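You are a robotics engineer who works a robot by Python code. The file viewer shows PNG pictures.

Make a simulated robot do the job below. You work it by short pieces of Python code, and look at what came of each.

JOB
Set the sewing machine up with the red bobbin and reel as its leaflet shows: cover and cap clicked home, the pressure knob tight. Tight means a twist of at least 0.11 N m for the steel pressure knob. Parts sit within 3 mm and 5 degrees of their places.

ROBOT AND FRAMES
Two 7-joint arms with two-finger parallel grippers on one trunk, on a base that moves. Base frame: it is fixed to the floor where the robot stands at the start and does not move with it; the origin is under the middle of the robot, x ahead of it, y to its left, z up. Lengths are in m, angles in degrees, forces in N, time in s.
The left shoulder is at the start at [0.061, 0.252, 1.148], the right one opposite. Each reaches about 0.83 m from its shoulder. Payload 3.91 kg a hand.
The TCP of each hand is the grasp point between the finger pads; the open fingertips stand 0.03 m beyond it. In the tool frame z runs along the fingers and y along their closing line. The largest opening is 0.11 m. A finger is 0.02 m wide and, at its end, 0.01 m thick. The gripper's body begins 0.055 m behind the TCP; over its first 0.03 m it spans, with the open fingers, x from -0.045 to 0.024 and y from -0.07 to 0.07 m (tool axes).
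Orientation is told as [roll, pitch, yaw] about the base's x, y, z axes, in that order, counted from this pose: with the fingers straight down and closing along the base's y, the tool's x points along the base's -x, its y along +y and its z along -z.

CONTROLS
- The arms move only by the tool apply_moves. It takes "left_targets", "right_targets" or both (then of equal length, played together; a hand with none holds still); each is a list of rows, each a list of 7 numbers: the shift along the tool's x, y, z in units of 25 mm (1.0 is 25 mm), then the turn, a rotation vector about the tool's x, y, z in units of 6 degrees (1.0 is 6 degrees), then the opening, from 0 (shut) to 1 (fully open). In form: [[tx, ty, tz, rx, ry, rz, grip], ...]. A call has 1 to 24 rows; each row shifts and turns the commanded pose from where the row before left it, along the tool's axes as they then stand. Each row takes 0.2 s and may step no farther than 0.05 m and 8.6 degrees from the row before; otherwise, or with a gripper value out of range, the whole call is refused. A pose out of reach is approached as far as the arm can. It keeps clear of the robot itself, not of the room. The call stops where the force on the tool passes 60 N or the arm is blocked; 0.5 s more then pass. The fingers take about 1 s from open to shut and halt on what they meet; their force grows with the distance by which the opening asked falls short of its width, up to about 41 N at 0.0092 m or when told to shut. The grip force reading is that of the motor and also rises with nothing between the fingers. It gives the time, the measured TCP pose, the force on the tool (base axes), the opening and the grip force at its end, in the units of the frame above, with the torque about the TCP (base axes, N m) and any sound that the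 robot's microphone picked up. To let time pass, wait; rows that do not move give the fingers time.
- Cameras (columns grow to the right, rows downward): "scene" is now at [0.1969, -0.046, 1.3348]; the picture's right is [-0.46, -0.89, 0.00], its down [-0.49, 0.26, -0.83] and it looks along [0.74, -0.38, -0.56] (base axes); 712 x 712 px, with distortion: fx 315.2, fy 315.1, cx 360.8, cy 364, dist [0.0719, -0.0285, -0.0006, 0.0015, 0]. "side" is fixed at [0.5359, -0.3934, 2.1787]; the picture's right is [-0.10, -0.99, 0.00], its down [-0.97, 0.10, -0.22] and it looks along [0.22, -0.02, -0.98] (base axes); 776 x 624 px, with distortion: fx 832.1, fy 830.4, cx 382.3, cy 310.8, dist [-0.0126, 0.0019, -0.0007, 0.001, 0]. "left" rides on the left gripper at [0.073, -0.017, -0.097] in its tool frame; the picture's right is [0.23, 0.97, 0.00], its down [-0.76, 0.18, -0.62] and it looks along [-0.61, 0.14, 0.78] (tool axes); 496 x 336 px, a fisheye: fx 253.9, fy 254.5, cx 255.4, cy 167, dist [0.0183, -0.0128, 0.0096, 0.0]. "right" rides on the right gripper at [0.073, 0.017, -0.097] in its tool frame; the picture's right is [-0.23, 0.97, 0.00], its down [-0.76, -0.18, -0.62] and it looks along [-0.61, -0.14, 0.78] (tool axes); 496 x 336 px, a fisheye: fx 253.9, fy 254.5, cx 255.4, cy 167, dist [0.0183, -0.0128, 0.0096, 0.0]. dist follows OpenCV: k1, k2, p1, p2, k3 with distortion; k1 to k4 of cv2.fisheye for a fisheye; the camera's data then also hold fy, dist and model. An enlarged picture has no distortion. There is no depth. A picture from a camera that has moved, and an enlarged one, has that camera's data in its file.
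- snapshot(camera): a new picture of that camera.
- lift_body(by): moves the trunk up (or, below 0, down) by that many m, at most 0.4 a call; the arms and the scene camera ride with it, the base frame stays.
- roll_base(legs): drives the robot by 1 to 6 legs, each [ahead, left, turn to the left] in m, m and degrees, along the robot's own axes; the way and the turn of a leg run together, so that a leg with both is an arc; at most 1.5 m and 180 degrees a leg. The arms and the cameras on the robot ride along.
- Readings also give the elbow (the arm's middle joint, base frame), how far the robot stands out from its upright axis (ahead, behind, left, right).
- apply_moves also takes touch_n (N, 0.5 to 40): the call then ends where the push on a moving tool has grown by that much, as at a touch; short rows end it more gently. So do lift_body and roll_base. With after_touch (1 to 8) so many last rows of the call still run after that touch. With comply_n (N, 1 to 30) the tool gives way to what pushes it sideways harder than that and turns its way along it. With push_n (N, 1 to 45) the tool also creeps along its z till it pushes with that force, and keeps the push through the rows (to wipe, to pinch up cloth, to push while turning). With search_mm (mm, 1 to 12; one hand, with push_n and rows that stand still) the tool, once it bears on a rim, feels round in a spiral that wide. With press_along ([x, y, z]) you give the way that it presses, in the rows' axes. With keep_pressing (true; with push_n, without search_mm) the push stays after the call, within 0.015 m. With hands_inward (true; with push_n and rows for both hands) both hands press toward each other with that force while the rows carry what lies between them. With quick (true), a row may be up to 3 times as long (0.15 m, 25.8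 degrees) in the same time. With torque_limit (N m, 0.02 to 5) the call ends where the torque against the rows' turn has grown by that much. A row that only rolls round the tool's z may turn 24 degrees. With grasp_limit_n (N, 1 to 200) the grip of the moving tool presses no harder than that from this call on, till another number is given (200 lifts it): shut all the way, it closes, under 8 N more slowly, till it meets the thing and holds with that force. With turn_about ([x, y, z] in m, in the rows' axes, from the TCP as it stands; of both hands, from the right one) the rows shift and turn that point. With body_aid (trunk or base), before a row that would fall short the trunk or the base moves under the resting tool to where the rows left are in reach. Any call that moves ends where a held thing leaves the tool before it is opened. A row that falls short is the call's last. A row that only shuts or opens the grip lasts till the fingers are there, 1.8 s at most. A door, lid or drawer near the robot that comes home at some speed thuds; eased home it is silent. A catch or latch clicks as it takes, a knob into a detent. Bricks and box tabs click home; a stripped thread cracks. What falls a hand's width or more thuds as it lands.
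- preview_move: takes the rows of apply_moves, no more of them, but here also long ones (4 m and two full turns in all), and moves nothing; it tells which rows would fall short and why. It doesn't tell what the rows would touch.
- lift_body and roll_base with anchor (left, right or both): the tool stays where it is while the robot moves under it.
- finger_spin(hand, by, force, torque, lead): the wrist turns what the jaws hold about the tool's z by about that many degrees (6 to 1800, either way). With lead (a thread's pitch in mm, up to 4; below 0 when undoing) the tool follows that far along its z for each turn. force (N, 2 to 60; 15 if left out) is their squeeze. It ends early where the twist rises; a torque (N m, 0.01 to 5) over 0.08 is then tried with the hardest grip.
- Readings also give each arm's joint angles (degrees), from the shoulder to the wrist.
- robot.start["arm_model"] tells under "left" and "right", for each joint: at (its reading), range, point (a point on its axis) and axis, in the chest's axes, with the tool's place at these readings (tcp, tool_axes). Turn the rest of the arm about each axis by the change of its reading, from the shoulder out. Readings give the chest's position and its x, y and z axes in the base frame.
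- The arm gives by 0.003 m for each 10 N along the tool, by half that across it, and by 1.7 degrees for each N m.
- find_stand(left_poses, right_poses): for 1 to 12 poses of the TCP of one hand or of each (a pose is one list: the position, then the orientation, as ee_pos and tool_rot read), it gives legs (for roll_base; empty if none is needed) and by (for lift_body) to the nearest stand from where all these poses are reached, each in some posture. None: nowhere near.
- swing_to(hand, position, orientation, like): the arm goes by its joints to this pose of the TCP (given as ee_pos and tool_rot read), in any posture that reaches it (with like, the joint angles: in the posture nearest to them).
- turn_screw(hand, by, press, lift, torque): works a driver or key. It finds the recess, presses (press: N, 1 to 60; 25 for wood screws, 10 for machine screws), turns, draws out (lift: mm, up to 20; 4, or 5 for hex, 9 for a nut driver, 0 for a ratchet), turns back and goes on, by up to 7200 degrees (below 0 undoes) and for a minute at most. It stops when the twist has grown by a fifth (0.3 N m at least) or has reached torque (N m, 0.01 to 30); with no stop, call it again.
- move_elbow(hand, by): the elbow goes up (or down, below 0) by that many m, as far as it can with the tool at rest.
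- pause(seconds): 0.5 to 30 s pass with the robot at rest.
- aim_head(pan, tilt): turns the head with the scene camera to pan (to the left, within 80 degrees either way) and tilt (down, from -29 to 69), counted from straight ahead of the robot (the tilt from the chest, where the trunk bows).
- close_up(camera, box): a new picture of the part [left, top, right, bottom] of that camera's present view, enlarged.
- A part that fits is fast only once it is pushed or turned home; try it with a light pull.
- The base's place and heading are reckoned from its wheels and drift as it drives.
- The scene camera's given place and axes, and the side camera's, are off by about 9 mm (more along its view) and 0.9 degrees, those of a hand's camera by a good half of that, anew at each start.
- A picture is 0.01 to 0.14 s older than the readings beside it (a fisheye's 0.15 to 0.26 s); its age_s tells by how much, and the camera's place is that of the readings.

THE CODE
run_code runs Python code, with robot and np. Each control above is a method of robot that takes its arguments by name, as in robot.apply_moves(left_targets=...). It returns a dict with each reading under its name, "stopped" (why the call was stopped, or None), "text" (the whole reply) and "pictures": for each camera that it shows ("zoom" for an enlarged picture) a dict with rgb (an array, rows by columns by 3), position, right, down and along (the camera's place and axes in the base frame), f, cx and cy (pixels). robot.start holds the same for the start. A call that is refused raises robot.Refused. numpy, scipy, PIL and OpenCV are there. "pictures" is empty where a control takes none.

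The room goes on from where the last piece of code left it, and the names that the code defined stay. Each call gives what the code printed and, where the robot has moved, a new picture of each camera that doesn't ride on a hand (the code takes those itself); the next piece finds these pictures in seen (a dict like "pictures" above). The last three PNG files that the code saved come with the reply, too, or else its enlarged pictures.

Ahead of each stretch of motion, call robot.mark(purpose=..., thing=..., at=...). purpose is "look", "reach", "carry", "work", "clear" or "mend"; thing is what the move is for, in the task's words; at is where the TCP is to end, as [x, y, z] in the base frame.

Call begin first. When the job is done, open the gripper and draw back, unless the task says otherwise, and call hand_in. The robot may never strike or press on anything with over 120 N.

Request:
begin()

```text
The code runs in /workdir/runs/start0.
time_s: 0.0
left_ee_pos: [0.3239, 0.3286, 1.2273]
left_tool_rot: [0.0, 0.0, -0.1]
left_force: [0.4, 0.0, 0.4]
left_ft_torque: [0.02, 0.06, 0.0]
left_grip_width: 0.11
left_gripper_force: 0.1
left_joint angles: [20.6, 121.5, 41.1, 117.5, -45.4, 101.3, -134.6]
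left_elbow: [0.1016, 0.5273, 1.3353]
right_ee_pos: [0.296, -0.3165, 1.19]
right_tool_rot: [0.0, 0.0, -0.1]
right_force: [-0.4, 0.4, 0.0]
right_ft_torque: [0.02, 0.0, 0.01]
right_grip_width: 0.1101
right_gripper_force: 0.1
right_joint angles: [23.9, 118.0, 38.5, 127.9, -45.7, 97.3, -128.8]
right_elbow: [0.0898, -0.5401, 1.3184]
trunk travel left (down, up): [-0.411, 0.103]
robot x, y, heading: [0.0006, -0.0061, -0.1]
stands out: [0.376, 0.286, 0.605, 0.616]
chest position: [0.043, 0.0, 1.1565]
chest axes: [[0.9013, 0.0, -0.4332], [0.0, 1.0, 0.0], [0.4332, 0.0, 0.9013]]
head pan, tilt: [-27.6, 33.9]
at 0 s; pictures: scene, side
```

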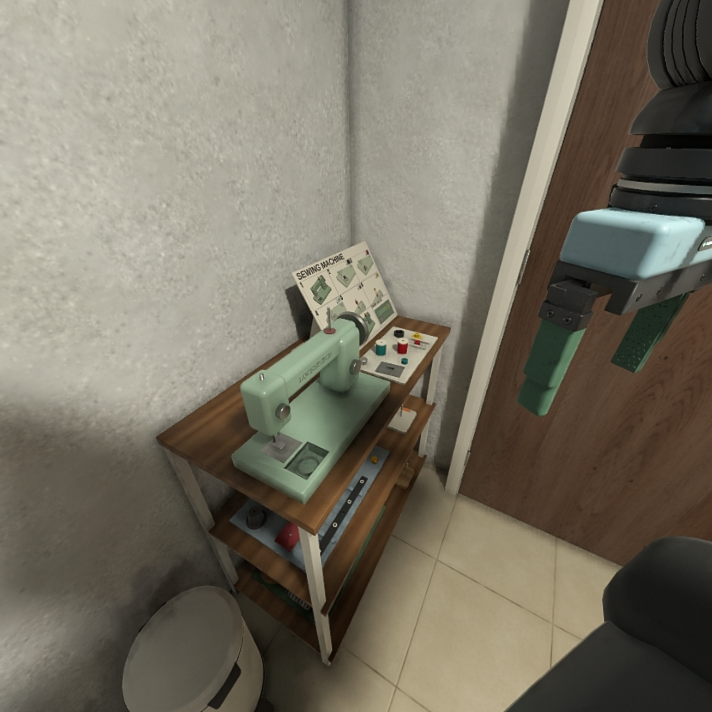

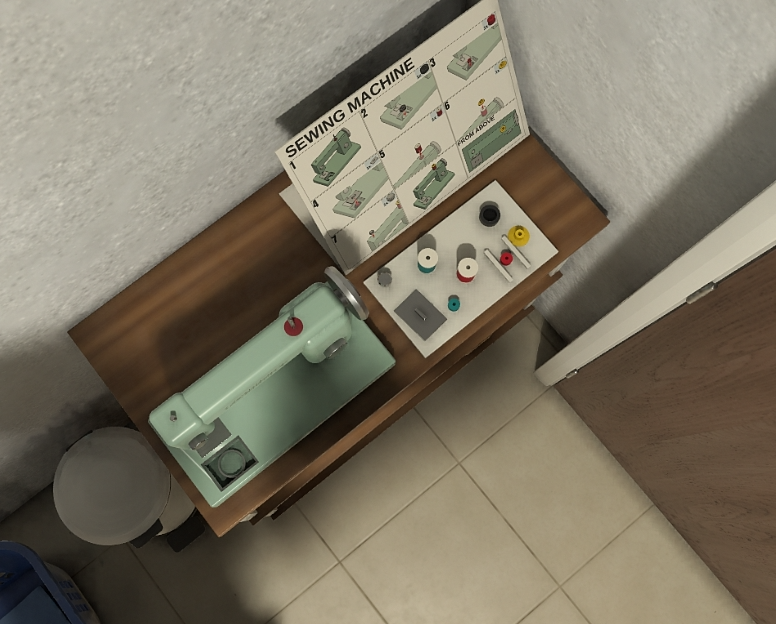

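```python
from PIL import Image
import cv2
def save(p,name,scale=1):
    im=Image.fromarray(p['rgb'] if isinstance(p,dict) else p)
    if scale!=1: im=im.resize((int(im.width*scale),int(im.height*scale)),Image.LANCZOS)
    im.save(name)
def zoom(cam,box,name=None):
    r=robot.close_up(camera=cam,box=box)
    p=r['pictures']['zoom']
    if name: save(p,name)
    return p
z1=zoom('side',[270,0,540,270],'a.png')
z2=zoom('side',[360,170,560,370],'b.png')
z3=zoom('side',[140,370,290,520],'c.png')
print({k:(v if k!='rgb' else v.shape) for k,v in z1.items()})
print(robot.start.keys())
print(robot.start['arm_model'])
```

```text
{'position': array([ 0.5359, -0.3934,  2.1787]), 'right': array([-0.1003, -0.995 ,  0.    ]), 'down': array([-0.9711,  0.0979, -0.2176]), 'along': array([ 0.2165, -0.0218, -0.976 ]), 'f': 1929.8, 'cx': 335.6, 'cy': 723.2, 'age_s': 0.059, 'rgb': (628, 776, 3)}
dict_keys(['stopped', 'text', 'time_s', 'left_ee_pos', 'left_tool_rot', 'left_force', 'left_ft_torque', 'left_grip_width', 'left_gripper_force', 'left_joint angles', 'left_elbow', 'right_ee_pos', 'right_tool_rot', 'right_force', 'right_ft_torque', 'right_grip_width', 'right_gripper_force', 'right_joint angles', 'right_elbow', 'trunk travel left (down, up)', 'robot x, y, heading', 'stands out', 'chest position', 'chest axes', 'head pan, tilt', 'pictures', 'arm_model'])
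{'left': {'at': [20.57, 121.47, 41.11, 117.52, -45.42, 101.28, -134.56], 'range': [[-66.0, 170.0], [-23.0, 147.0], [-147.0, 147.0], [2.0, 144.0], [-164.0, 164.0], [-115.0, 115.0], [-172.0, 172.0]], 'point': [[0.02, 0.182, 0.0], [0.02, 0.252, 0.0], [0.0017, 0.3372, 0.0488], [-0.0258, 0.5256, 0.1864], [0.029, 0.4748, 0.257], [0.1409, 0.3289, 0.3561], [0.1647, 0.3289, 0.3065]], 'axis': [[0.0, -1.0, 0.0], [0.9362, 0.0, 0.3514], [0.1834, -0.8529, -0.4887], [0.8414, 0.3933, -0.3706], [-0.5355, 0.6985, -0.4747], [0.642, 0.7019, 0.3086], [-0.4333, 0.0001, 0.9012]], 'slides': [False, False, False, False, False, False, False], 'tcp': [0.2232, 0.3289, 0.1849], 'tool_axes': [[-0.9012, -0.0004, -0.4333], [-0.0003, 1.0, -0.0003], [0.4333, -0.0001, -0.9012]]}, 'right': {'at': [23.94, 117.98, 38.5, 127.9, -45.68, 97.28, -128.76], 'range': [[-66.0, 170.0], [-23.0, 147.0], [-147.0, 147.0], [2.0, 144.0], [-164.0, 164.0], [-115.0, 115.0], [-172.0, 172.0]], 'point': [[0.02, -0.182, 0.0], [0.02, -0.252, 0.0], [0.001, -0.3402, 0.0428], [-0.0286, -0.5371, 0.1673], [0.0256, -0.4767, 0.2303], [0.1312, -0.3152, 0.3104], [0.1551, -0.3152, 0.2609]], 'axis': [[0.0, -1.0, 0.0], [-0.914, 0.0, -0.4058], [-0.1904, -0.8831, 0.4288], [-0.8494, 0.3672, 0.379], [0.5054, 0.7729, 0.3837], [-0.7022, 0.6268, -0.3377], [0.4335, 0.0001, -0.9012]], 'slides': [False, False, False, False, False, False, False], 'tcp': [0.2136, -0.3152, 0.1392], 'tool_axes': [[-0.9012, 0.0009, -0.4335], [0.0008, 1.0, 0.0005], [0.4335, 0.0001, -0.9012]]}}
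at 0 s; pictures: a.png, b.png, c.png
```

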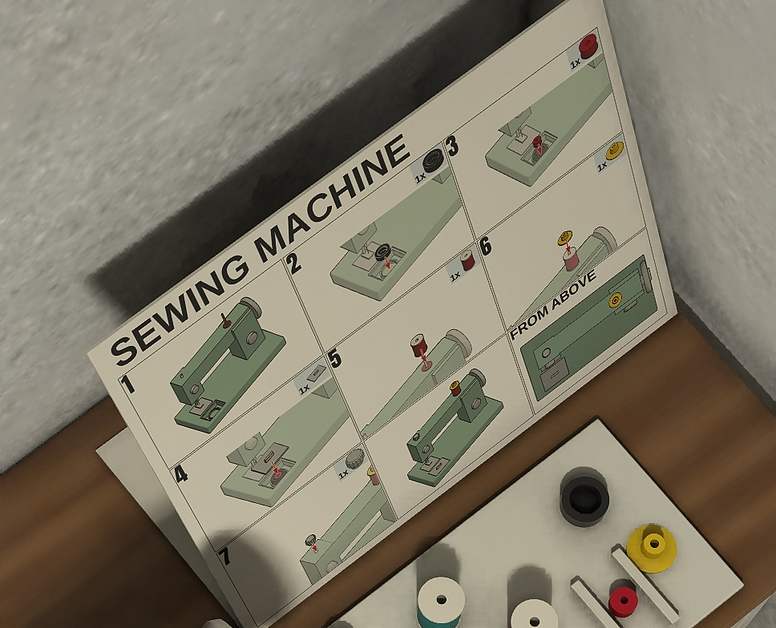

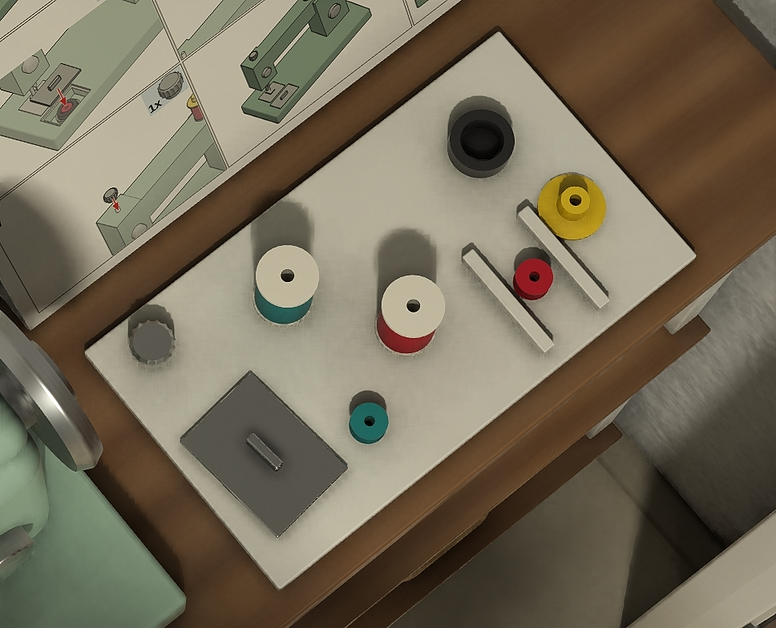

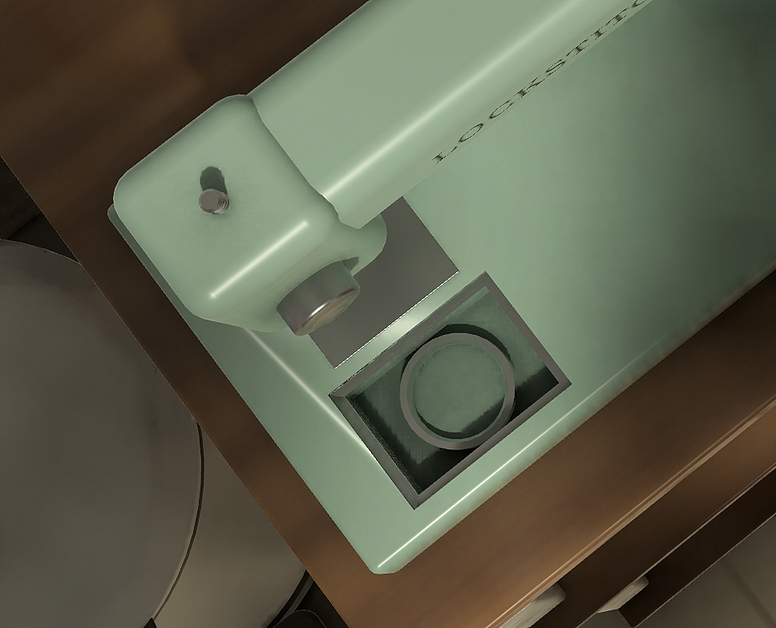

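```python
z1=zoom('side',[350,50,460,150],'a.png')
z2=zoom('side',[420,0,530,100],'b.png')
z3=zoom('side',[300,150,410,250],'c.png')
```

```text
at 0 s; pictures: a.png, b.png, c.png
```

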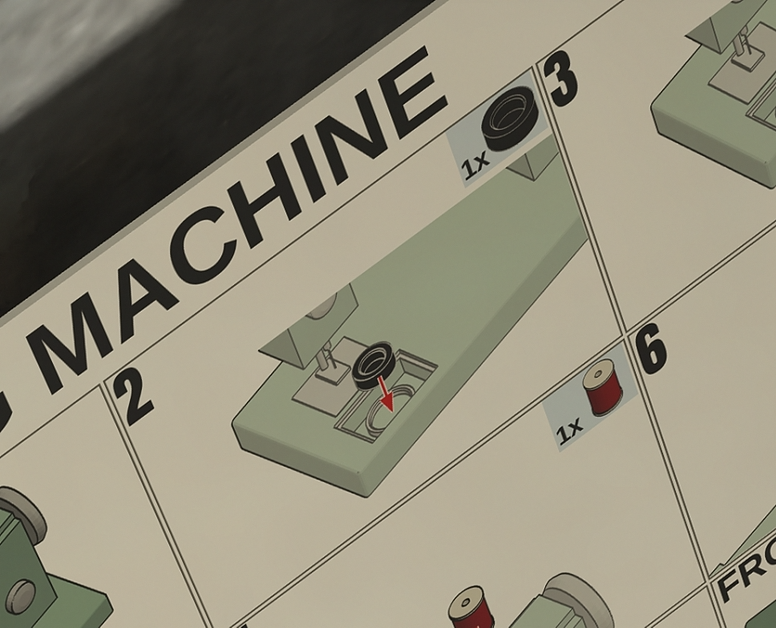

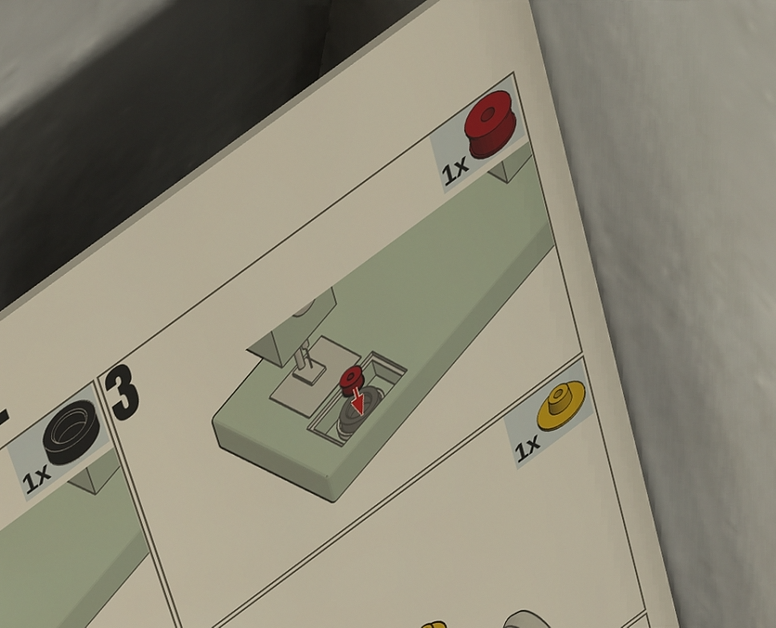

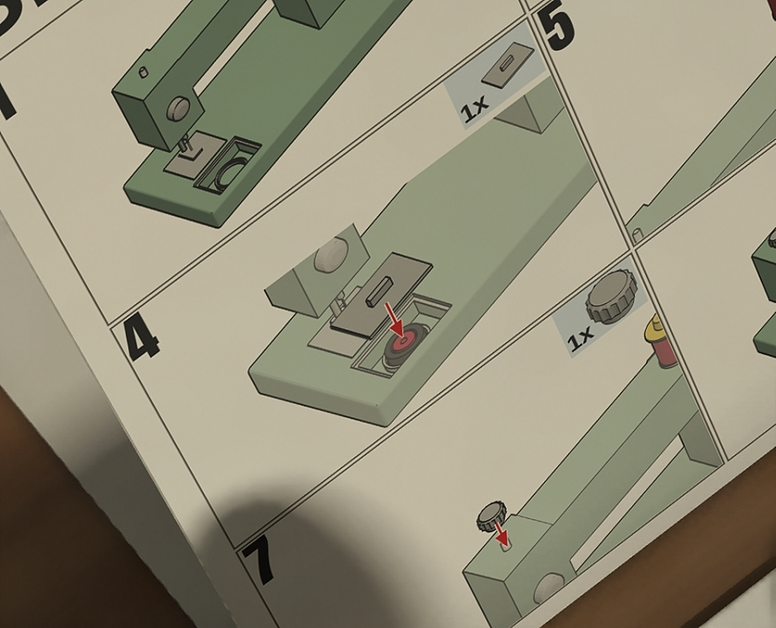

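```python
z1=zoom('side',[370,110,480,220],'a.png')
z2=zoom('side',[430,70,540,180],'b.png')
z3=zoom('side',[285,110,385,200],'c.png')
```

```text
at 0 s; pictures: a.png, b.png, c.png
```

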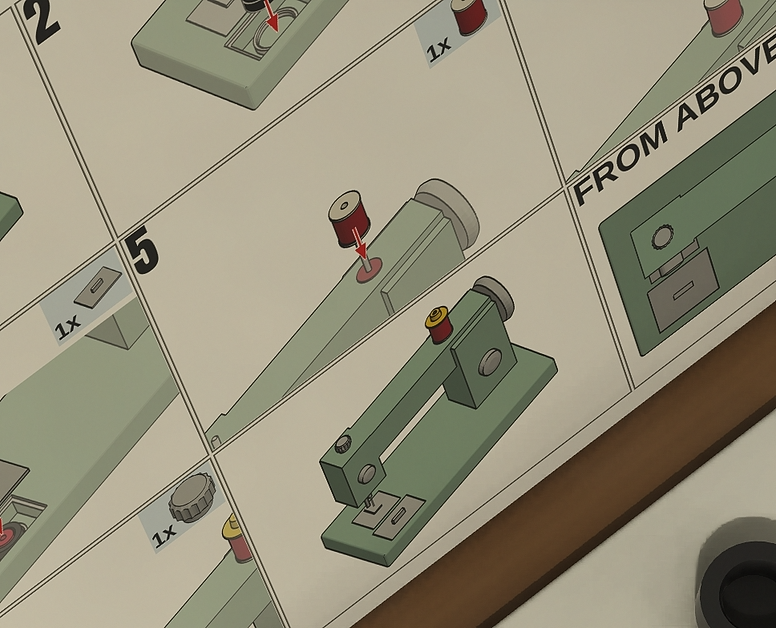

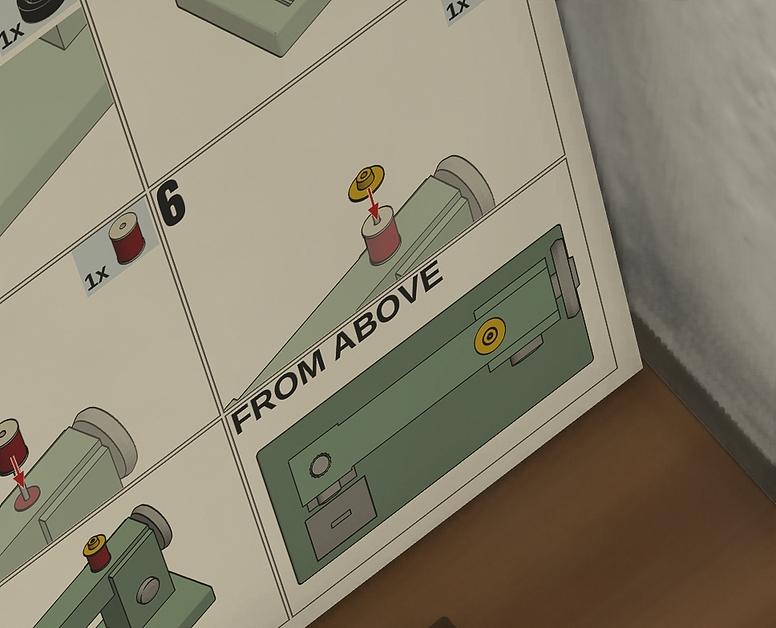

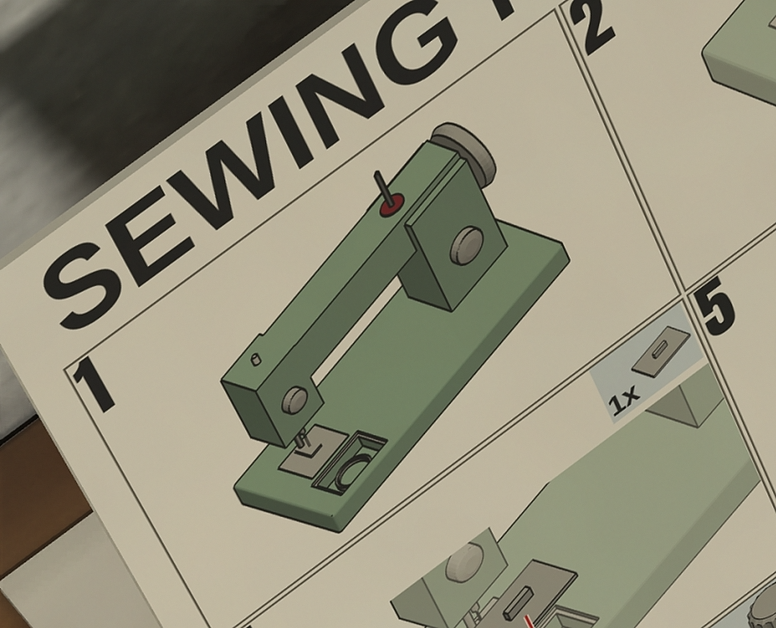

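```python
z1=zoom('scene',[285,235,405,355],'a.png')
z2=zoom('scene',[345,305,445,405],'b.png')
z3=zoom('scene',[225,360,355,510],'c.png')
```

```text
at 0 s; pictures: a.png, b.png, c.png
```

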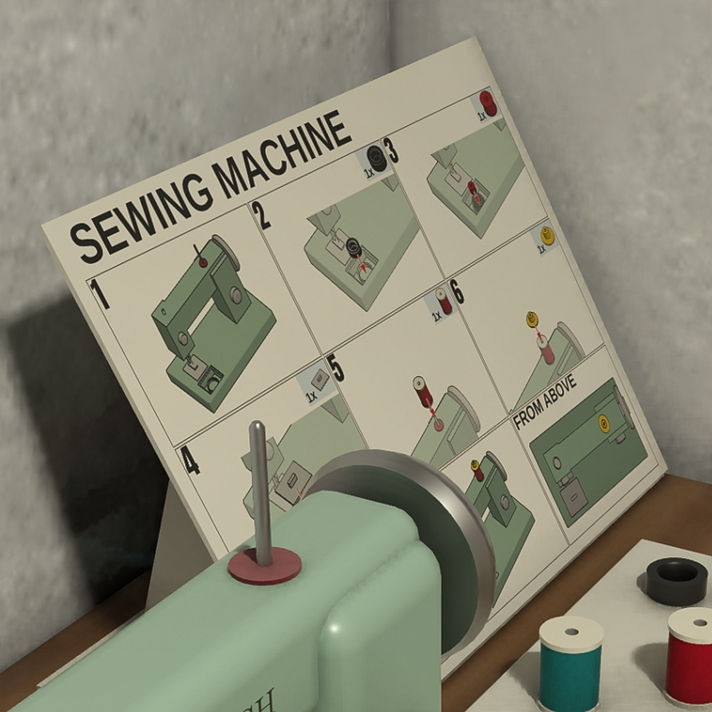

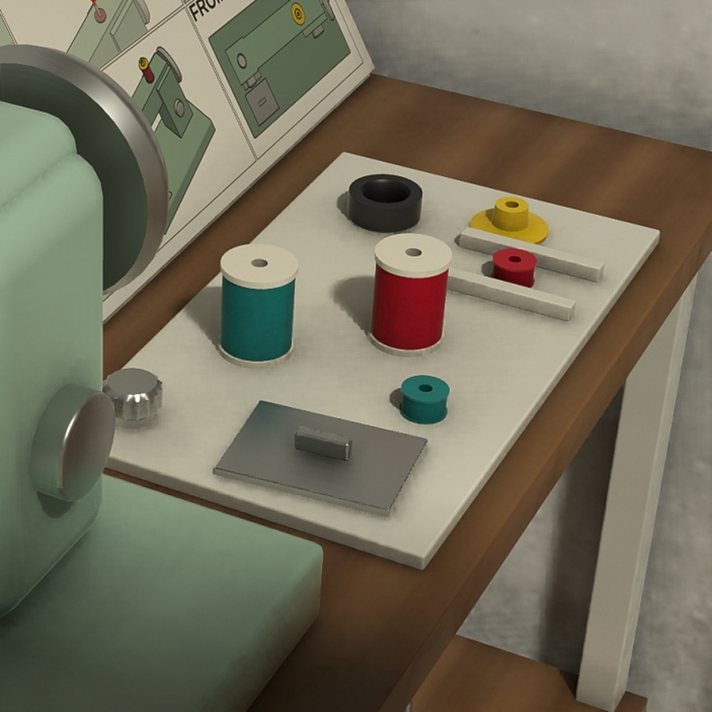

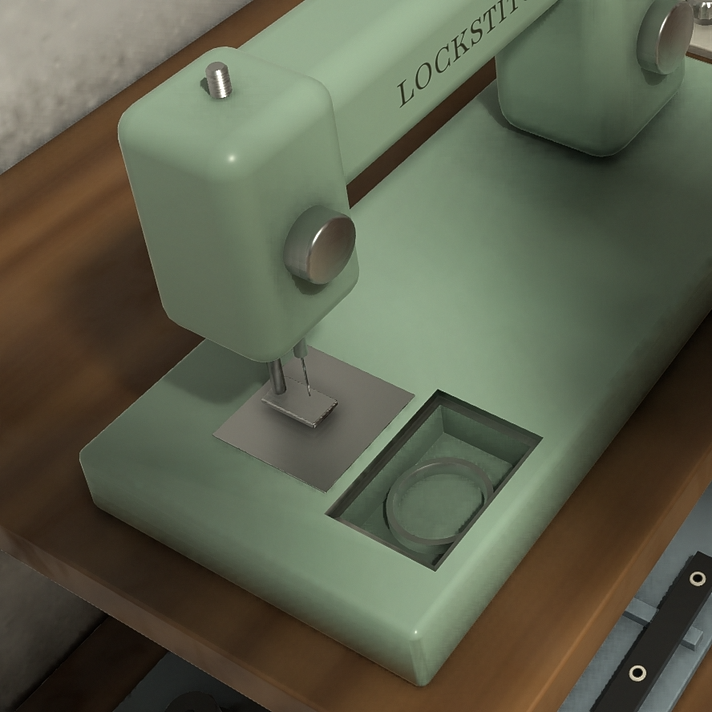

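```python
np.set_printoptions(precision=4,suppress=True,linewidth=160)
def ray(p,u,v):
    if 'dist' in p and p.get('dist') is not None:
        K=np.array([[p['f'],0,p['cx']],[0,p.get('fy',p['f']),p['cy']],[0,0,1.]])
        pt=np.array([[[u,v]]],float)
        if 'fish' in str(p.get('model','')):
            x,y=cv2.fisheye.undistortPoints(pt,K,np.array(p['dist'],float))[0,0]
        else:
            x,y=cv2.undistortPoints(pt,K,np.array(p['dist'],float))[0,0]
    else:
        x=(u-p['cx'])/p['f']; y=(v-p['cy'])/p.get('fy',p['f'])
    d=x*np.array(p['right'])+y*np.array(p['down'])+np.array(p['along'])
    return np.array(p['position'],float),d/np.linalg.norm(d)
def proj(p,X):
    X=np.atleast_2d(np.array(X,float))-np.array(p['position'])
    c=np.stack([X@p['right'],X@p['down'],X@p['along']],1)
    if p.get('dist') is not None:
        K=np.array([[p['f'],0,p['cx']],[0,p.get('fy',p['f']),p['cy']],[0,0,1.]])
        if 'fish' in str(p.get('model','')):
            return cv2.fisheye.projectPoints(c[None],np.zeros(3),np.zeros(3),K,np.array(p['dist'],float))[0][0]
        return cv2.projectPoints(c,np.zeros(3),np.zeros(3),K,np.array(p['dist'],float))[0][:,0]
    return np.stack([p['cx']+p['f']*c[:,0]/c[:,2],p['cy']+p.get('fy',p['f'])*c[:,1]/c[:,2]],1)
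def tri(*obs):
    A=np.zeros((3,3));b=np.zeros(3);rs=[]
    for p,u,v in obs:
        o,d=ray(p,u,v);M=np.eye(3)-np.outer(d,d);A+=M;b+=M@o;rs.append((o,M))
    X=np.linalg.solve(A,b)
    return X,[round(1000*np.linalg.norm(M@(X-o)),1) for o,M in rs]
def onz(p,u,v,z):
    o,d=ray(p,u,v);return o+d*(z-o[2])/d[2]
sc_leaf,sc_tray,sc_head=z1,z2,z3
sd_tray=zoom('side',[360,170,560,370]); sd_head=zoom('side',[140,370,290,520]); sd_pin=zoom('side',[250,260,380,390],'a.png')
P={
'tray_fl':((sd_tray,280,588),(sc_tray,423,560)),
'tray_fr':((sd_tray,696,256),(sc_tray,659,231)),
'tray_br':((sd_tray,498,31),(sc_tray,344,153)),
'case':((sd_tray,482,141),(sc_tray,386,187)),
'cap':((sd_tray,575,201),(sc_tray,512,204)),
'bob':((sd_tray,534,277),(sc_tray,514,258)),
'tealbob':((sd_tray,369.5,421),(sc_tray,425,388)),
'reel':((sd_tray,413,306),(sc_tray,413.5,252)),
'tealreel':((sd_tray,287,275),(sc_tray,259.5,263)),
'knob':((sd_tray,151,342),(sc_tray,132,381)),
'cov1':((sd_tray,250,371),(sc_tray,261,401)),
'cov2':((sd_tray,347,466),(sc_tray,427,437)),
'cov3':((sd_tray,278,536),(sc_tray,390,509)),
'cov4':((sd_tray,180,439),(sc_tray,215,468)),
'stud':((sd_head,212,201),(sc_head,217,68)),
'w_bl':((sd_head,329,396),(sc_head,325,514)),
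'w_br':((sd_head,485,270),(sc_head,439,389)),
'w_fr':((sd_head,572,383),(sc_head,544,437)),
'w_fl':((sd_head,416,510),(sc_head,436,571)),
'np_fr':((sd_head,459,270),(sc_head,415,396)),
'np_fl':((sd_head,336,368),(sc_head,325,492)),
}
T={}
for k,v in P.items():
    T[k],e=tri(*v);print(k,T[k],e)
print({k:(v if k!='rgb' else v.shape) for k,v in robot.start['pictures']['scene'].items()})
```

```text
tray_fl [ 0.7596 -0.484   0.7955] [np.float64(6.0), np.float64(6.0)]
tray_fr [ 0.9206 -0.7319  0.7995] [np.float64(6.9), np.float64(6.9)]
tray_br [ 1.0615 -0.6401  0.7997] [np.float64(6.8), np.float64(6.8)]
case [ 0.9923 -0.6195  0.8175] [np.float64(7.2), np.float64(7.2)]
cap [ 0.9539 -0.6666  0.8148] [np.float64(6.9), np.float64(6.9)]
bob [ 0.9139 -0.639   0.8124] [np.float64(6.9), np.float64(6.9)]
tealbob [ 0.843  -0.5407  0.8109] [np.float64(6.5), np.float64(6.5)]
reel [ 0.8956 -0.5673  0.8439] [np.float64(6.5), np.float64(6.5)]
tealreel [ 0.9191 -0.5026  0.8436] [np.float64(6.5), np.float64(6.5)]
knob [ 0.8961 -0.4275  0.818 ] [np.float64(6.4), np.float64(6.4)]
cov1 [ 0.8787 -0.4805  0.8019] [np.float64(6.0), np.float64(6.0)]
cov2 [ 0.8208 -0.5268  0.8035] [np.float64(6.0), np.float64(6.0)]
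cov3 [ 0.7865 -0.4857  0.8024] [np.float64(5.9), np.float64(5.9)]
cov4 [ 0.8448 -0.4386  0.8015] [np.float64(6.1), np.float64(6.1)]
stud [ 0.673  -0.1057  1.0103] [np.float64(6.2), np.float64(6.2)]
w_bl [ 0.6155 -0.1032  0.8254] [np.float64(5.8), np.float64(5.8)]
w_br [ 0.6576 -0.1664  0.8252] [np.float64(5.4), np.float64(5.4)]
w_fr [ 0.6115 -0.197   0.8246] [np.float64(5.4), np.float64(5.4)]
w_fl [ 0.5697 -0.134   0.8244] [np.float64(5.7), np.float64(5.7)]
np_fr [ 0.6587 -0.156   0.825 ] [np.float64(5.7), np.float64(5.7)]
np_fl [ 0.6258 -0.1064  0.8257] [np.float64(5.9), np.float64(5.9)]
{'position': array([ 0.1969, -0.046 ,  1.3348]), 'right': array([-0.4633, -0.8862,  0.    ]), 'down': array([-0.4943,  0.2584, -0.83  ]), 'along': array([ 0.7355, -0.3845, -0.5578]), 'f': 315.2, 'cx': 360.8, 'cy': 364.0, 'fy': 315.1, 'dist': array([ 0.0719, -0.0285, -0.0006,  0.0015,  0.    ]), 'model': 'radial', 'age_s': 0.026, 'rgb': (712, 712, 3)}
at 0 s; pictures: a.png
```

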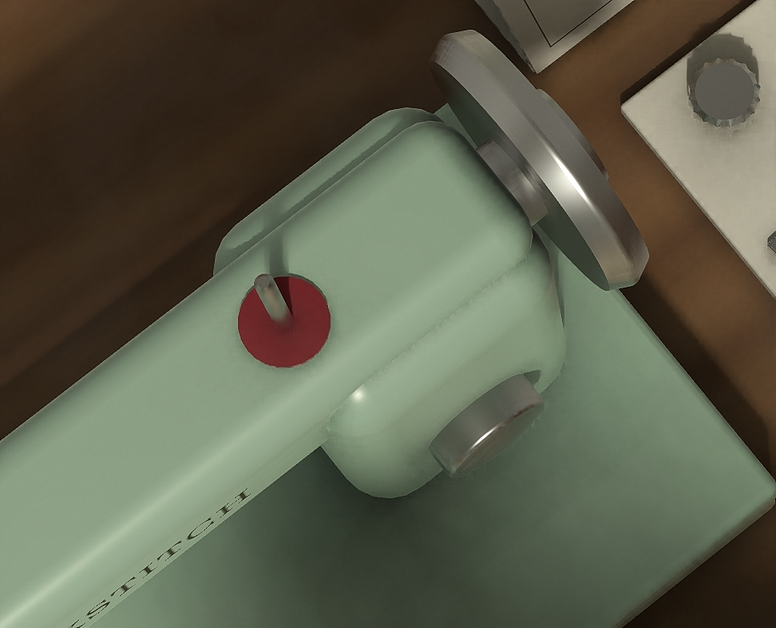

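```python
g1=zoom('scene',[470,150,712,430],'a.png')
def snap(cam,name=None,scale=1):
    p=robot.snapshot(camera=cam)['pictures'][cam]
    if name: save(p,name,scale)
    return p
hl=snap('left','b.png',2); hr=snap('right','c.png',2)
print({k:(v if k!='rgb' else v.shape) for k,v in hr.items()})
```

```text
{'position': array([ 0.2236, -0.2975,  1.2867]), 'right': array([ 0.2273,  0.9738, -0.0004]), 'down': array([ 0.7608, -0.1774,  0.6244]), 'along': array([ 0.6078, -0.1423, -0.7812]), 'f': 253.9, 'cx': 255.4, 'cy': 167.0, 'fy': 254.5, 'dist': array([ 0.0183, -0.0128,  0.0096,  0.    ]), 'model': 'fisheye', 'age_s': 0.219, 'rgb': (336, 496, 3)}
at 0 s; pictures: a.png, b.png, c.png
```

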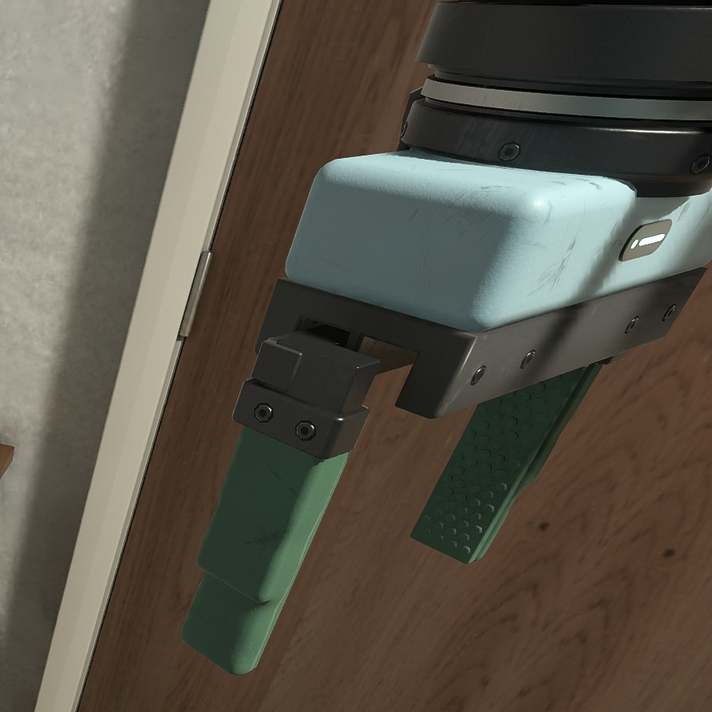

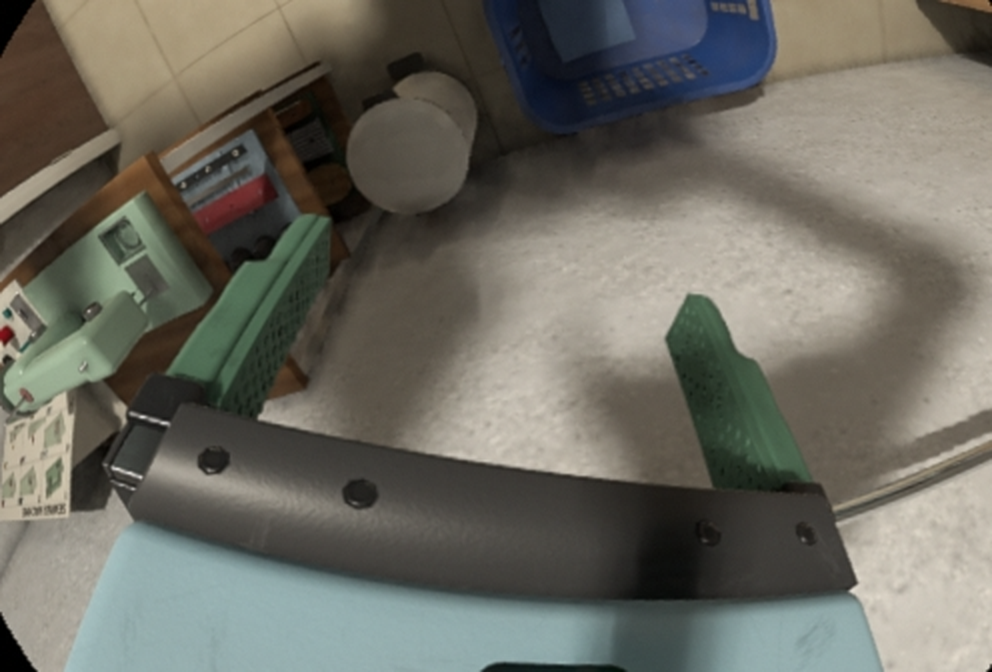

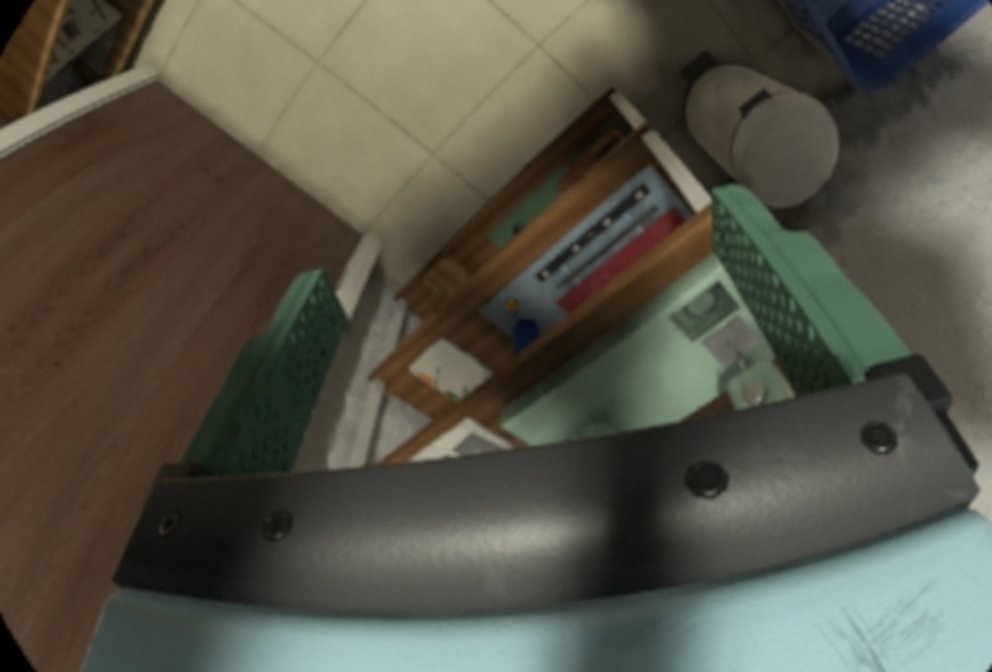

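```python
from scipy.spatial.transform import Rotation as Rot
S0=robot.start['pictures']['side']; C0=robot.start['pictures']['scene']
W=(T['w_bl']+T['w_br']+T['w_fr']+T['w_fl'])/4
d=(T['w_br']-T['w_bl']+T['w_fr']-T['w_fl']); print('machine dir',np.degrees(np.arctan2(d[1],d[0])))
d=(T['tray_fr']-T['tray_fl']); print('tray dir',np.degrees(np.arctan2(d[1],d[0])))
d=(T['cov1']-T['cov2']+T['cov4']-T['cov3']); print('cover long dir',np.degrees(np.arctan2(d[1],d[0])),np.linalg.norm(d)/2,np.linalg.norm(T['cov1']-T['cov4']+T['cov2']-T['cov3'])/2)
H=np.radians(33.5); U=np.array([np.sin(H),-np.cos(H),0]); V=np.array([np.cos(H),np.sin(H),0]); Z=np.array([0,0,1.])
def uv(X):
    X=np.array(X,float); return np.array([(X-W)@U,(X-W)@V,X[2]])
for k in T: print(k,uv(T[k]))
for n,px in dict(tfl=(220,535),tbl=(67,331),tfr=(609,220)).items(): print(n,uv(onz(S0,*px,0.79)))
for n,px in dict(doorframe=(536,375),door2=(760,624),doorb=(555,387)).items(): print(n,uv(onz(S0,*px,0.0)))
print('bin',uv(onz(S0,113,485,0.3)),uv(onz(S0,185,545,0.03)))
print('robot',uv([0,0,0]))
X,e=tri((sd_pin,263,281),(sc_leaf,257,424));print('pin top',X,uv(X),e);T['pin']=X
X,e=tri((sd_pin,284,321),(sc_leaf,265,565));print('felt',X,uv(X),e);T['felt']=X
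X,e=tri((sd_head,328,311),(sc_head,331,249));print('dial',X,uv(X),e);T['dial']=X
X,e=tri((S0,276,151),(C0,292,272));print('leaf tl',X,uv(X),e)
print('door floor',uv(onz(hr,80,42,0)),uv(onz(hr,180,117,0)))
print('basket',uv(onz(hl,270,62,0.25)),uv(onz(hl,385,35,0.25)),uv(onz(hl,243,2,0.25)))
```

```text
machine dir -56.37435865063192
tray dir -56.98036674199578
cover long dir 38.824179203975426 0.07454006622218445 0.05372979817421538
tray_fl [ 0.359  -0.0625  0.7955]
tray_fr [ 0.6546 -0.065   0.7995]
tray_br [0.6557 0.1031 0.7997]
case [0.6004 0.0568 0.8175]
cap [ 0.6185 -0.0013  0.8148]
bob [ 0.5734 -0.0193  0.8124]
tealbob [ 0.4523 -0.0243  0.8109]
reel [0.5035 0.0049 0.8439]
tealreel [0.4625 0.0602 0.8436]
knob [0.3872 0.0825 0.818 ]
cov1 [0.4218 0.0387 0.8019]
cov2 [ 0.4285 -0.0351  0.8035]
cov3 [ 0.3753 -0.041   0.8024]
cov4 [0.3682 0.0337 0.8015]
stud [-0.0042  0.074   1.0103]
w_bl [-0.0381  0.0275  0.8254]
w_br [0.0378 0.0278 0.8252]
w_fr [ 0.038  -0.0276  0.8246]
w_fl [-0.0377 -0.0277  0.8244]
np_fr [0.0298 0.0344 0.825 ]
np_fl [-0.0297  0.0344  0.8257]
tfl [-0.0828 -0.0813  0.79  ]
tbl [-0.0831  0.3536  0.79  ]
tfr [ 0.7669 -0.0842  0.79  ]
doorframe [ 0.6711 -0.2141  0.    ]
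door2 [ 0.6874 -1.0346  0.    ]
doorb [ 0.6887 -0.2696  0.    ]
bin [-0.2882  0.1961  0.3   ] [-0.2981  0.0189  0.03  ]
robot [-0.4639 -0.4288  0.    ]
pin top [ 0.7906 -0.2838  1.0546] [0.2091 0.0739 1.0546] [np.float64(6.0), np.float64(6.0)]
felt [ 0.7908 -0.2837  0.9967] [0.2092 0.0741 0.9967] [np.float64(6.1), np.float64(6.1)]
dial [ 0.6385 -0.1283  0.94  ] [-0.0045  0.0329  0.94  ] [np.float64(6.0), np.float64(6.0)]
leaf tl [ 1.0377 -0.2829  1.0596] [0.3448 0.2804 1.0596] [np.float64(7.2), np.float64(7.2)]
door floor [ 0.6803 -1.0349  0.    ] [ 0.6867 -0.2742  0.    ]
basket [-0.5427  0.2438  0.25  ] [-1.0729  0.2632  0.25  ] [-0.5282 -0.0356  0.25  ]
at 0 s; pictures: none, as the robot has not moved
```

```python
hz0=zoom('right',[90,60,440,260],'a.png')
print({k:(v if k!='rgb' else v.shape) for k,v in hz0.items()})
sc_b=zoom('scene',[388,320,438,360],'b.png')
sd_b=zoom('side',[460,190,560,290],'c.png')
print(sc_b['f'],sd_b['f'])
```

```text
{'position': array([ 0.2236, -0.2975,  1.2867]), 'right': array([ 0.2273,  0.9738, -0.0004]), 'down': array([ 0.7608, -0.1774,  0.6244]), 'along': array([ 0.6078, -0.1423, -0.7812]), 'f': 281.4, 'cx': 228.5, 'cy': 259.2, 'age_s': 0.219, 'rgb': (496, 496, 3)}
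4516.1 5217.2
at 0 s; pictures: a.png, b.png, c.png
```

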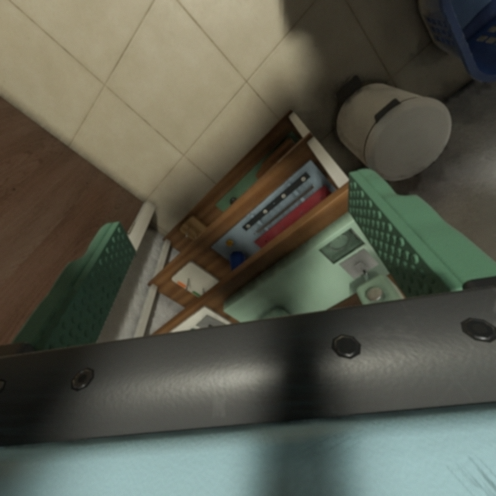

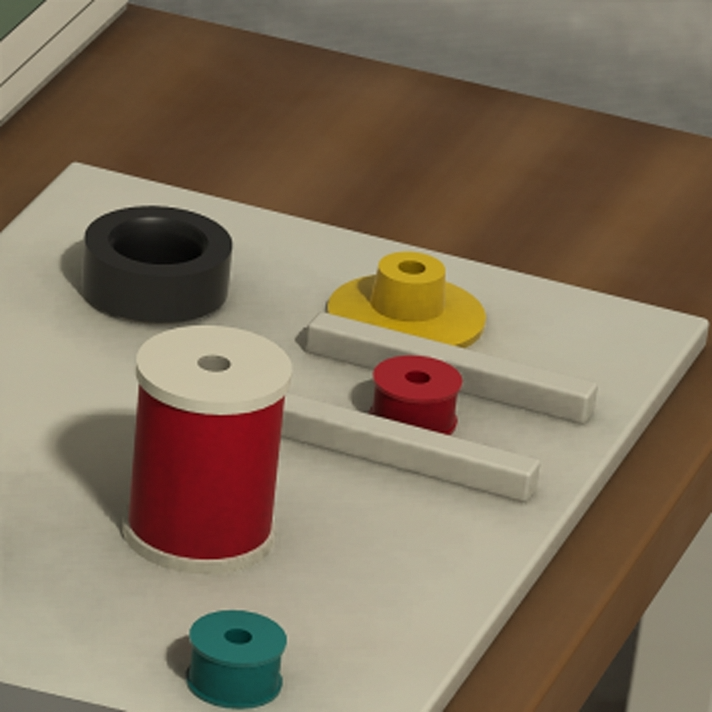

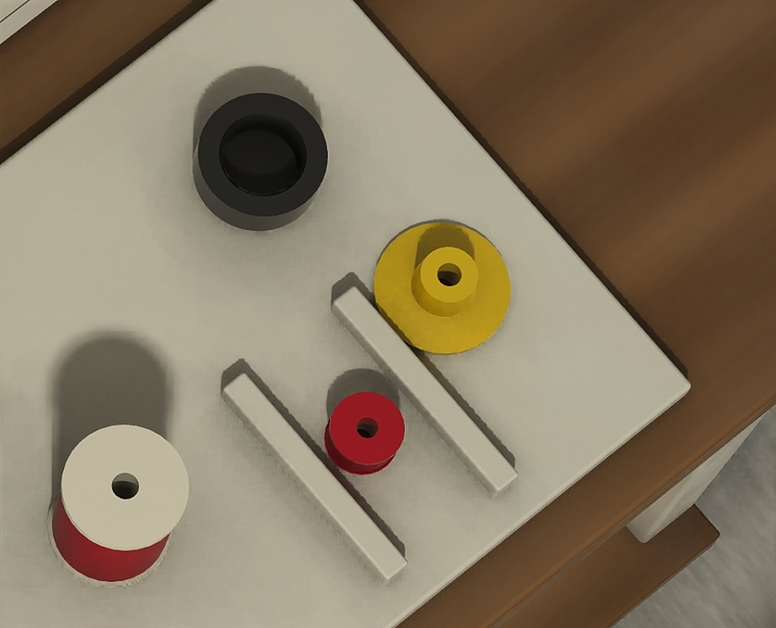

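```python
def dia(p,a,b,z): return 1000*np.linalg.norm(onz(p,*a,z)-onz(p,*b,z))
print('case',dia(sd_b,(198,155),(328,155),.8175),dia(sd_b,(219,155),(306,155),.8175))
print('cap',dia(sd_b,(374,288),(511,288),.803),dia(sd_b,(421,274),(478,274),.815),dia(sd_b,(438,274),(462,274),.815))
print('bob',dia(sd_b,(328,428),(405,428),.8124),'reel',dia(sd_b,(61,486),(189,486),.844),dia(sd_b,(112,486),(139,486),.844))
for a,b in [((241,374),(400,558)),((354,287),(517,476)),((333,301),(496,492)),((244,374),(407,564))]:
    print(uv(onz(sd_b,*a,.808)),uv(onz(sd_b,*b,.808)))
print(tri((sd_b,517,476),(sc_b,597,384)),tri((sd_b,407,564),(sc_b,539,460)))
R0=np.diag([-1.,1,-1])
def Rof(rpy): return Rot.from_euler('xyz',rpy,degrees=True).as_matrix()@R0
def rpyof(R): return Rot.from_matrix(R@R0.T).as_euler('xyz',degrees=True)
AM=robot.start['arm_model']['right']
def fk(q):
    R=np.eye(3);t=np.zeros(3);pts=[]
    for i in range(7):
        p=np.array(AM['point'][i]);a=np.array(AM['axis'][i]);a=a/np.linalg.norm(a)
        pts.append(R@p+t)
        Ri=Rot.from_rotvec(a*np.radians(q[i]-AM['at'][i])).as_matrix()
        t=t+R@(p-Ri@p);R=R@Ri
    return R@np.array(AM['tcp'])+t,R@np.array(AM['tool_axes']).T,np.array(pts)
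CA=np.array(robot.start['chest axes']).T;CP=np.array(robot.start['chest position'])
p,R,pts=fk(AM['at']);print(CA@p+CP,CA@R);print(pts@CA.T+CP)
from scipy.optimize import least_squares
lo,hi=np.array(AM['range']).T
def ik(pos,Rt,q0,CA=CA,CP=CP,w=0.0003):
    def f(q):
        p,R,_=fk(q)
        return np.r_[(CA@p+CP-pos)*10,Rot.from_matrix(CA@R@Rt.T).as_rotvec()*2,w*(q-q0)]
    s=least_squares(f,np.clip(q0,lo+1,hi-1),bounds=(lo,hi));p,R,pts=fk(s.x)
    return s.x,np.linalg.norm(s.fun[:6]),pts@CA.T+CP
poses=[('case',.600,.057,.838,-15,-20),('well',0,-.008,.845,-15,0),('bob',.566,-.019,.836,-15,-87),('well',0,-.008,.845,-15,0),('cover',.406,0,.836,-15,95),('well',0,-.008,.86,-15,0),('reel',.503,.005,.85,0,0),('pin',.209,.074,1.12,0,0),('cap',.618,0,.835,0,-87),('pin',.209,.074,1.1,0,0),('knob',.387,.083,.835,0,90),('stud',-.004,.074,1.05,0,0)]
for (ur,vr,hd) in [(-0.05,-0.48,0),(-0.02,-0.5,-10),(-0.1,-0.48,-15)]:
    print('stand',ur,vr,hd); q=np.array(AM['at'])
    Rh=Rot.from_euler('z',hd,degrees=True).as_matrix()
    for n,u,v,z,pit,yaw in poses:
        pos=Rh.T@np.array([v-vr,-(u-ur),z]);q,e,pts=ik(pos,Rof([0,pit,yaw-hd]),q)
        el=Rh@pts[3]
        print(n,q.round(0),round(e,4),'elbow uvz',np.round([ur-el[1],vr+el[0],el[2]],2))
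print(Rof([0,-15,0]))
```

```text
case 35.67381305028731 23.8740133490383
cap 37.77480008499746 15.58894801974119 6.563767587259357
bob 20.95806146424178 reel 33.94825504957477 7.160960049519682
[0.5601 0.008  0.808 ] [ 0.5595 -0.0588  0.808 ]
[0.6004 0.0072 0.808 ] [ 0.5994 -0.0615  0.808 ]
[0.5933 0.0078 0.808 ] [ 0.592  -0.0613  0.808 ]
[0.5608 0.0074 0.808 ] [ 0.5599 -0.0612  0.808 ]
(array([ 0.8977, -0.6792,  0.8076]), [np.float64(6.6), np.float64(6.6)]) (array([ 0.8761, -0.646 ,  0.8076]), [np.float64(6.6), np.float64(6.6)])
[ 0.2958 -0.3152  1.1894] [[-1.      0.0009  0.0003]
 [ 0.0009  1.      0.0001]
 [-0.0003  0.0001 -1.    ]]
[[ 0.061  -0.182   1.1478]
 [ 0.061  -0.252   1.1478]
 [ 0.0624 -0.3402  1.1946]
 [ 0.0897 -0.5371  1.3197]
 [ 0.1658 -0.4767  1.353 ]
 [ 0.2957 -0.3152  1.3794]
 [ 0.2958 -0.3152  1.3245]]
stand -0.05 -0.48 0
case [  71.   63.  -40.   58. -112.   72. -172.] 0.0024 elbow uvz [ 0.49 -0.28  1.05]
well [  72.   16.  -61.  107. -144.  106. -113.] 0.0003 elbow uvz [ 0.27 -0.17  0.93]
bob [  55.   68.  -31.   82. -124.   88.  -89.] 0.0003 elbow uvz [ 0.51 -0.33  1.04]
well [  77.   18.  -66.  107. -139.  103. -109.] 0.0002 elbow uvz [ 0.28 -0.16  0.95]
cover [ 124.   71. -147.   97. -164.   -3. -172.] 1.5034 elbow uvz [ 0.51 -0.29  1.14]
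well [ 127.   15. -121.  108. -105.   61.  -83.] 0.0005 elbow uvz [ 0.27 -0.09  1.2 ]
reel [ 111.   72. -103.   80.  -89.   72. -172.] 0.0186 elbow uvz [ 0.51 -0.29  1.13]
pin [ 138.   40.  -96.   83.  -74.  100. -137.] 0.0002 elbow uvz [ 0.39 -0.16  1.25]
cap [ 110.   68. -109.   51.  -76.   70. -111.] 0.0001 elbow uvz [ 0.5  -0.27  1.12]
pin [ 137.   41.  -99.   85.  -74.   97. -136.] 0.0001 elbow uvz [ 0.4  -0.17  1.24]
knob [ 132.   51. -147.  103. -135.   40. -172.] 1.3412 elbow uvz [ 0.45 -0.2   1.18]
stud [ 139.   12. -111.   76.  -63.   82. -122.] 0.0003 elbow uvz [ 0.24 -0.11  1.27]
stand -0.02 -0.5 -10
case [ -66.  137.   60.   44.  -69.   53. -172.] 0.0031 elbow uvz [ 0.49 -0.26  1.13]
well [ -66.  147.   73.  116. -118.   49. -100.] 1.3695 elbow uvz [ 0.44 -0.22  1.13]
bob [-66. 127.  69.  72. -99.  70. -80.] 0.0002 elbow uvz [ 0.52 -0.31  1.13]
well [ -66.  147.   73.  116. -118.   49. -100.] 1.3695 elbow uvz [ 0.44 -0.22  1.13]
cover [ -40.  147.    7.   84. -164.  -34. -144.] 0.6721 elbow uvz [ 0.46 -0.25  1.24]
well [ -66.  147.   75.  116. -116.   50. -100.] 1.3361 elbow uvz [ 0.44 -0.22  1.13]
reel [ -66.  131.   72.   68.  -84.   72. -172.] 0.0158 elbow uvz [ 0.51 -0.29  1.13]
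pin [ -47.  147.   90.   84.  -78.   89. -137.] 0.6073 elbow uvz [ 0.44 -0.23  1.23]
cap [ -66.  137.   55.   36.  -61.   69. -114.] 0.0008 elbow uvz [ 0.49 -0.26  1.12]
pin [ -49.  147.   90.   85.  -79.   88. -137.] 0.5797 elbow uvz [ 0.44 -0.23  1.22]
knob [ -43.  147.   20.   94. -135.   11. -172.] 1.2405 elbow uvz [ 0.46 -0.24  1.23]
stud [ -56.  147.   90.  105.  -86.   61. -117.] 1.698 elbow uvz [ 0.44 -0.22  1.19]
stand -0.1 -0.48 -15
case [ -66.  140.   57.   40.  -71.   48. -172.] 0.3758 elbow uvz [ 0.42 -0.27  1.12]
well [ -66.  147.   72.  116. -117.   52. -105.] 1.0272 elbow uvz [ 0.39 -0.24  1.13]
bob [-66. 135.  64.  53. -90.  65. -97.] 0.0005 elbow uvz [ 0.44 -0.3   1.13]
well [ -66.  147.   72.  116. -117.   52. -105.] 1.0272 elbow uvz [ 0.39 -0.24  1.13]
cover [ -44.  147.    7.   72. -164.  -43. -148.] 0.7166 elbow uvz [ 0.4  -0.27  1.22]
well [ -66.  147.   74.  116. -116.   54. -106.] 0.9937 elbow uvz [ 0.39 -0.24  1.13]
reel [ -66.  133.   72.   64.  -88.   69. -172.] 0.3463 elbow uvz [ 0.44 -0.31  1.13]
pin [ -48.  147.   90.   80.  -78.   91. -147.] 0.5107 elbow uvz [ 0.38 -0.25  1.23]
cap [ -66.  147.   27.   21.  -28.   64. -131.] 0.2927 elbow uvz [ 0.4  -0.25  1.11]
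pin [ -50.  147.   90.   81.  -80.   90. -146.] 0.4815 elbow uvz [ 0.38 -0.25  1.22]
knob [ -46.  147.   15.   76. -164.  -21. -149.] 1.2384 elbow uvz [ 0.4  -0.26  1.21]
stud [ -56.  147.   90.  104.  -84.   66. -123.] 1.4424 elbow uvz [ 0.39 -0.24  1.19]
[[-0.9659  0.      0.2588]
 [ 0.      1.      0.    ]
 [-0.2588  0.     -0.9659]]
at 0 s; pictures: none, as the robot has not moved
```

```python
def xyz(u,v,z): return np.array([*(W+u*U+v*V)[:2],z])
tgt=xyz(-0.055,-0.495,0)[:2]-np.array([0.0006,-0.0061]); th=np.radians(33.6)
Vm=np.array([[np.sin(th),-(1-np.cos(th))],[1-np.cos(th),np.sin(th)]])/th
leg=np.linalg.solve(Vm,tgt);print(tgt,leg)
robot.mark(purpose='reach',thing='bobbin case',at=xyz(0.26,-0.2,1.19).tolist())
st=robot.roll_base(legs=[[float(leg[0]),float(leg[1]),33.6]])
print(st['text'])
```

```text
[ 0.1699 -0.3714] [ 0.0561 -0.4105]
time_s: 4.5
left_ee_pos: [0.2582, 0.0801, 1.2285]
left_tool_rot: [0.0, 0.0, 33.5]
left_force: [-0.6, -0.2, 0.8]
left_ft_torque: [-0.02, -0.02, -0.01]
left_grip_width: 0.11
left_gripper_force: 0.0
left_joint angles: [20.6, 121.5, 41.1, 117.5, -45.4, 101.3, -134.6]
left_elbow: [-0.0367, 0.12, 1.3356]
right_ee_pos: [0.5913, -0.4729, 1.1891]
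right_tool_rot: [0.0, 0.0, 33.5]
right_force: [0.2, 0.8, 0.5]
right_ft_torque: [0.01, -0.02, 0.03]
right_grip_width: 0.1101
right_gripper_force: 0.0
right_joint angles: [23.9, 118.0, 38.5, 127.9, -45.7, 97.3, -128.8]
right_elbow: [0.5406, -0.7717, 1.3208]
trunk travel left (down, up): [-0.411, 0.103]
robot x, y, heading: [0.1713, -0.3731, 33.4]
stands out: [0.377, 0.286, 0.605, 0.616]
chest position: [0.2067, -0.3513, 1.1566]
chest axes: [[0.7513, 0.4978, -0.4332], [-0.5522, 0.8337, 0.0003], [0.3613, 0.239, 0.9013]]
head pan, tilt: [-27.6, 33.9]
at 4 s; pictures: scene, side
```

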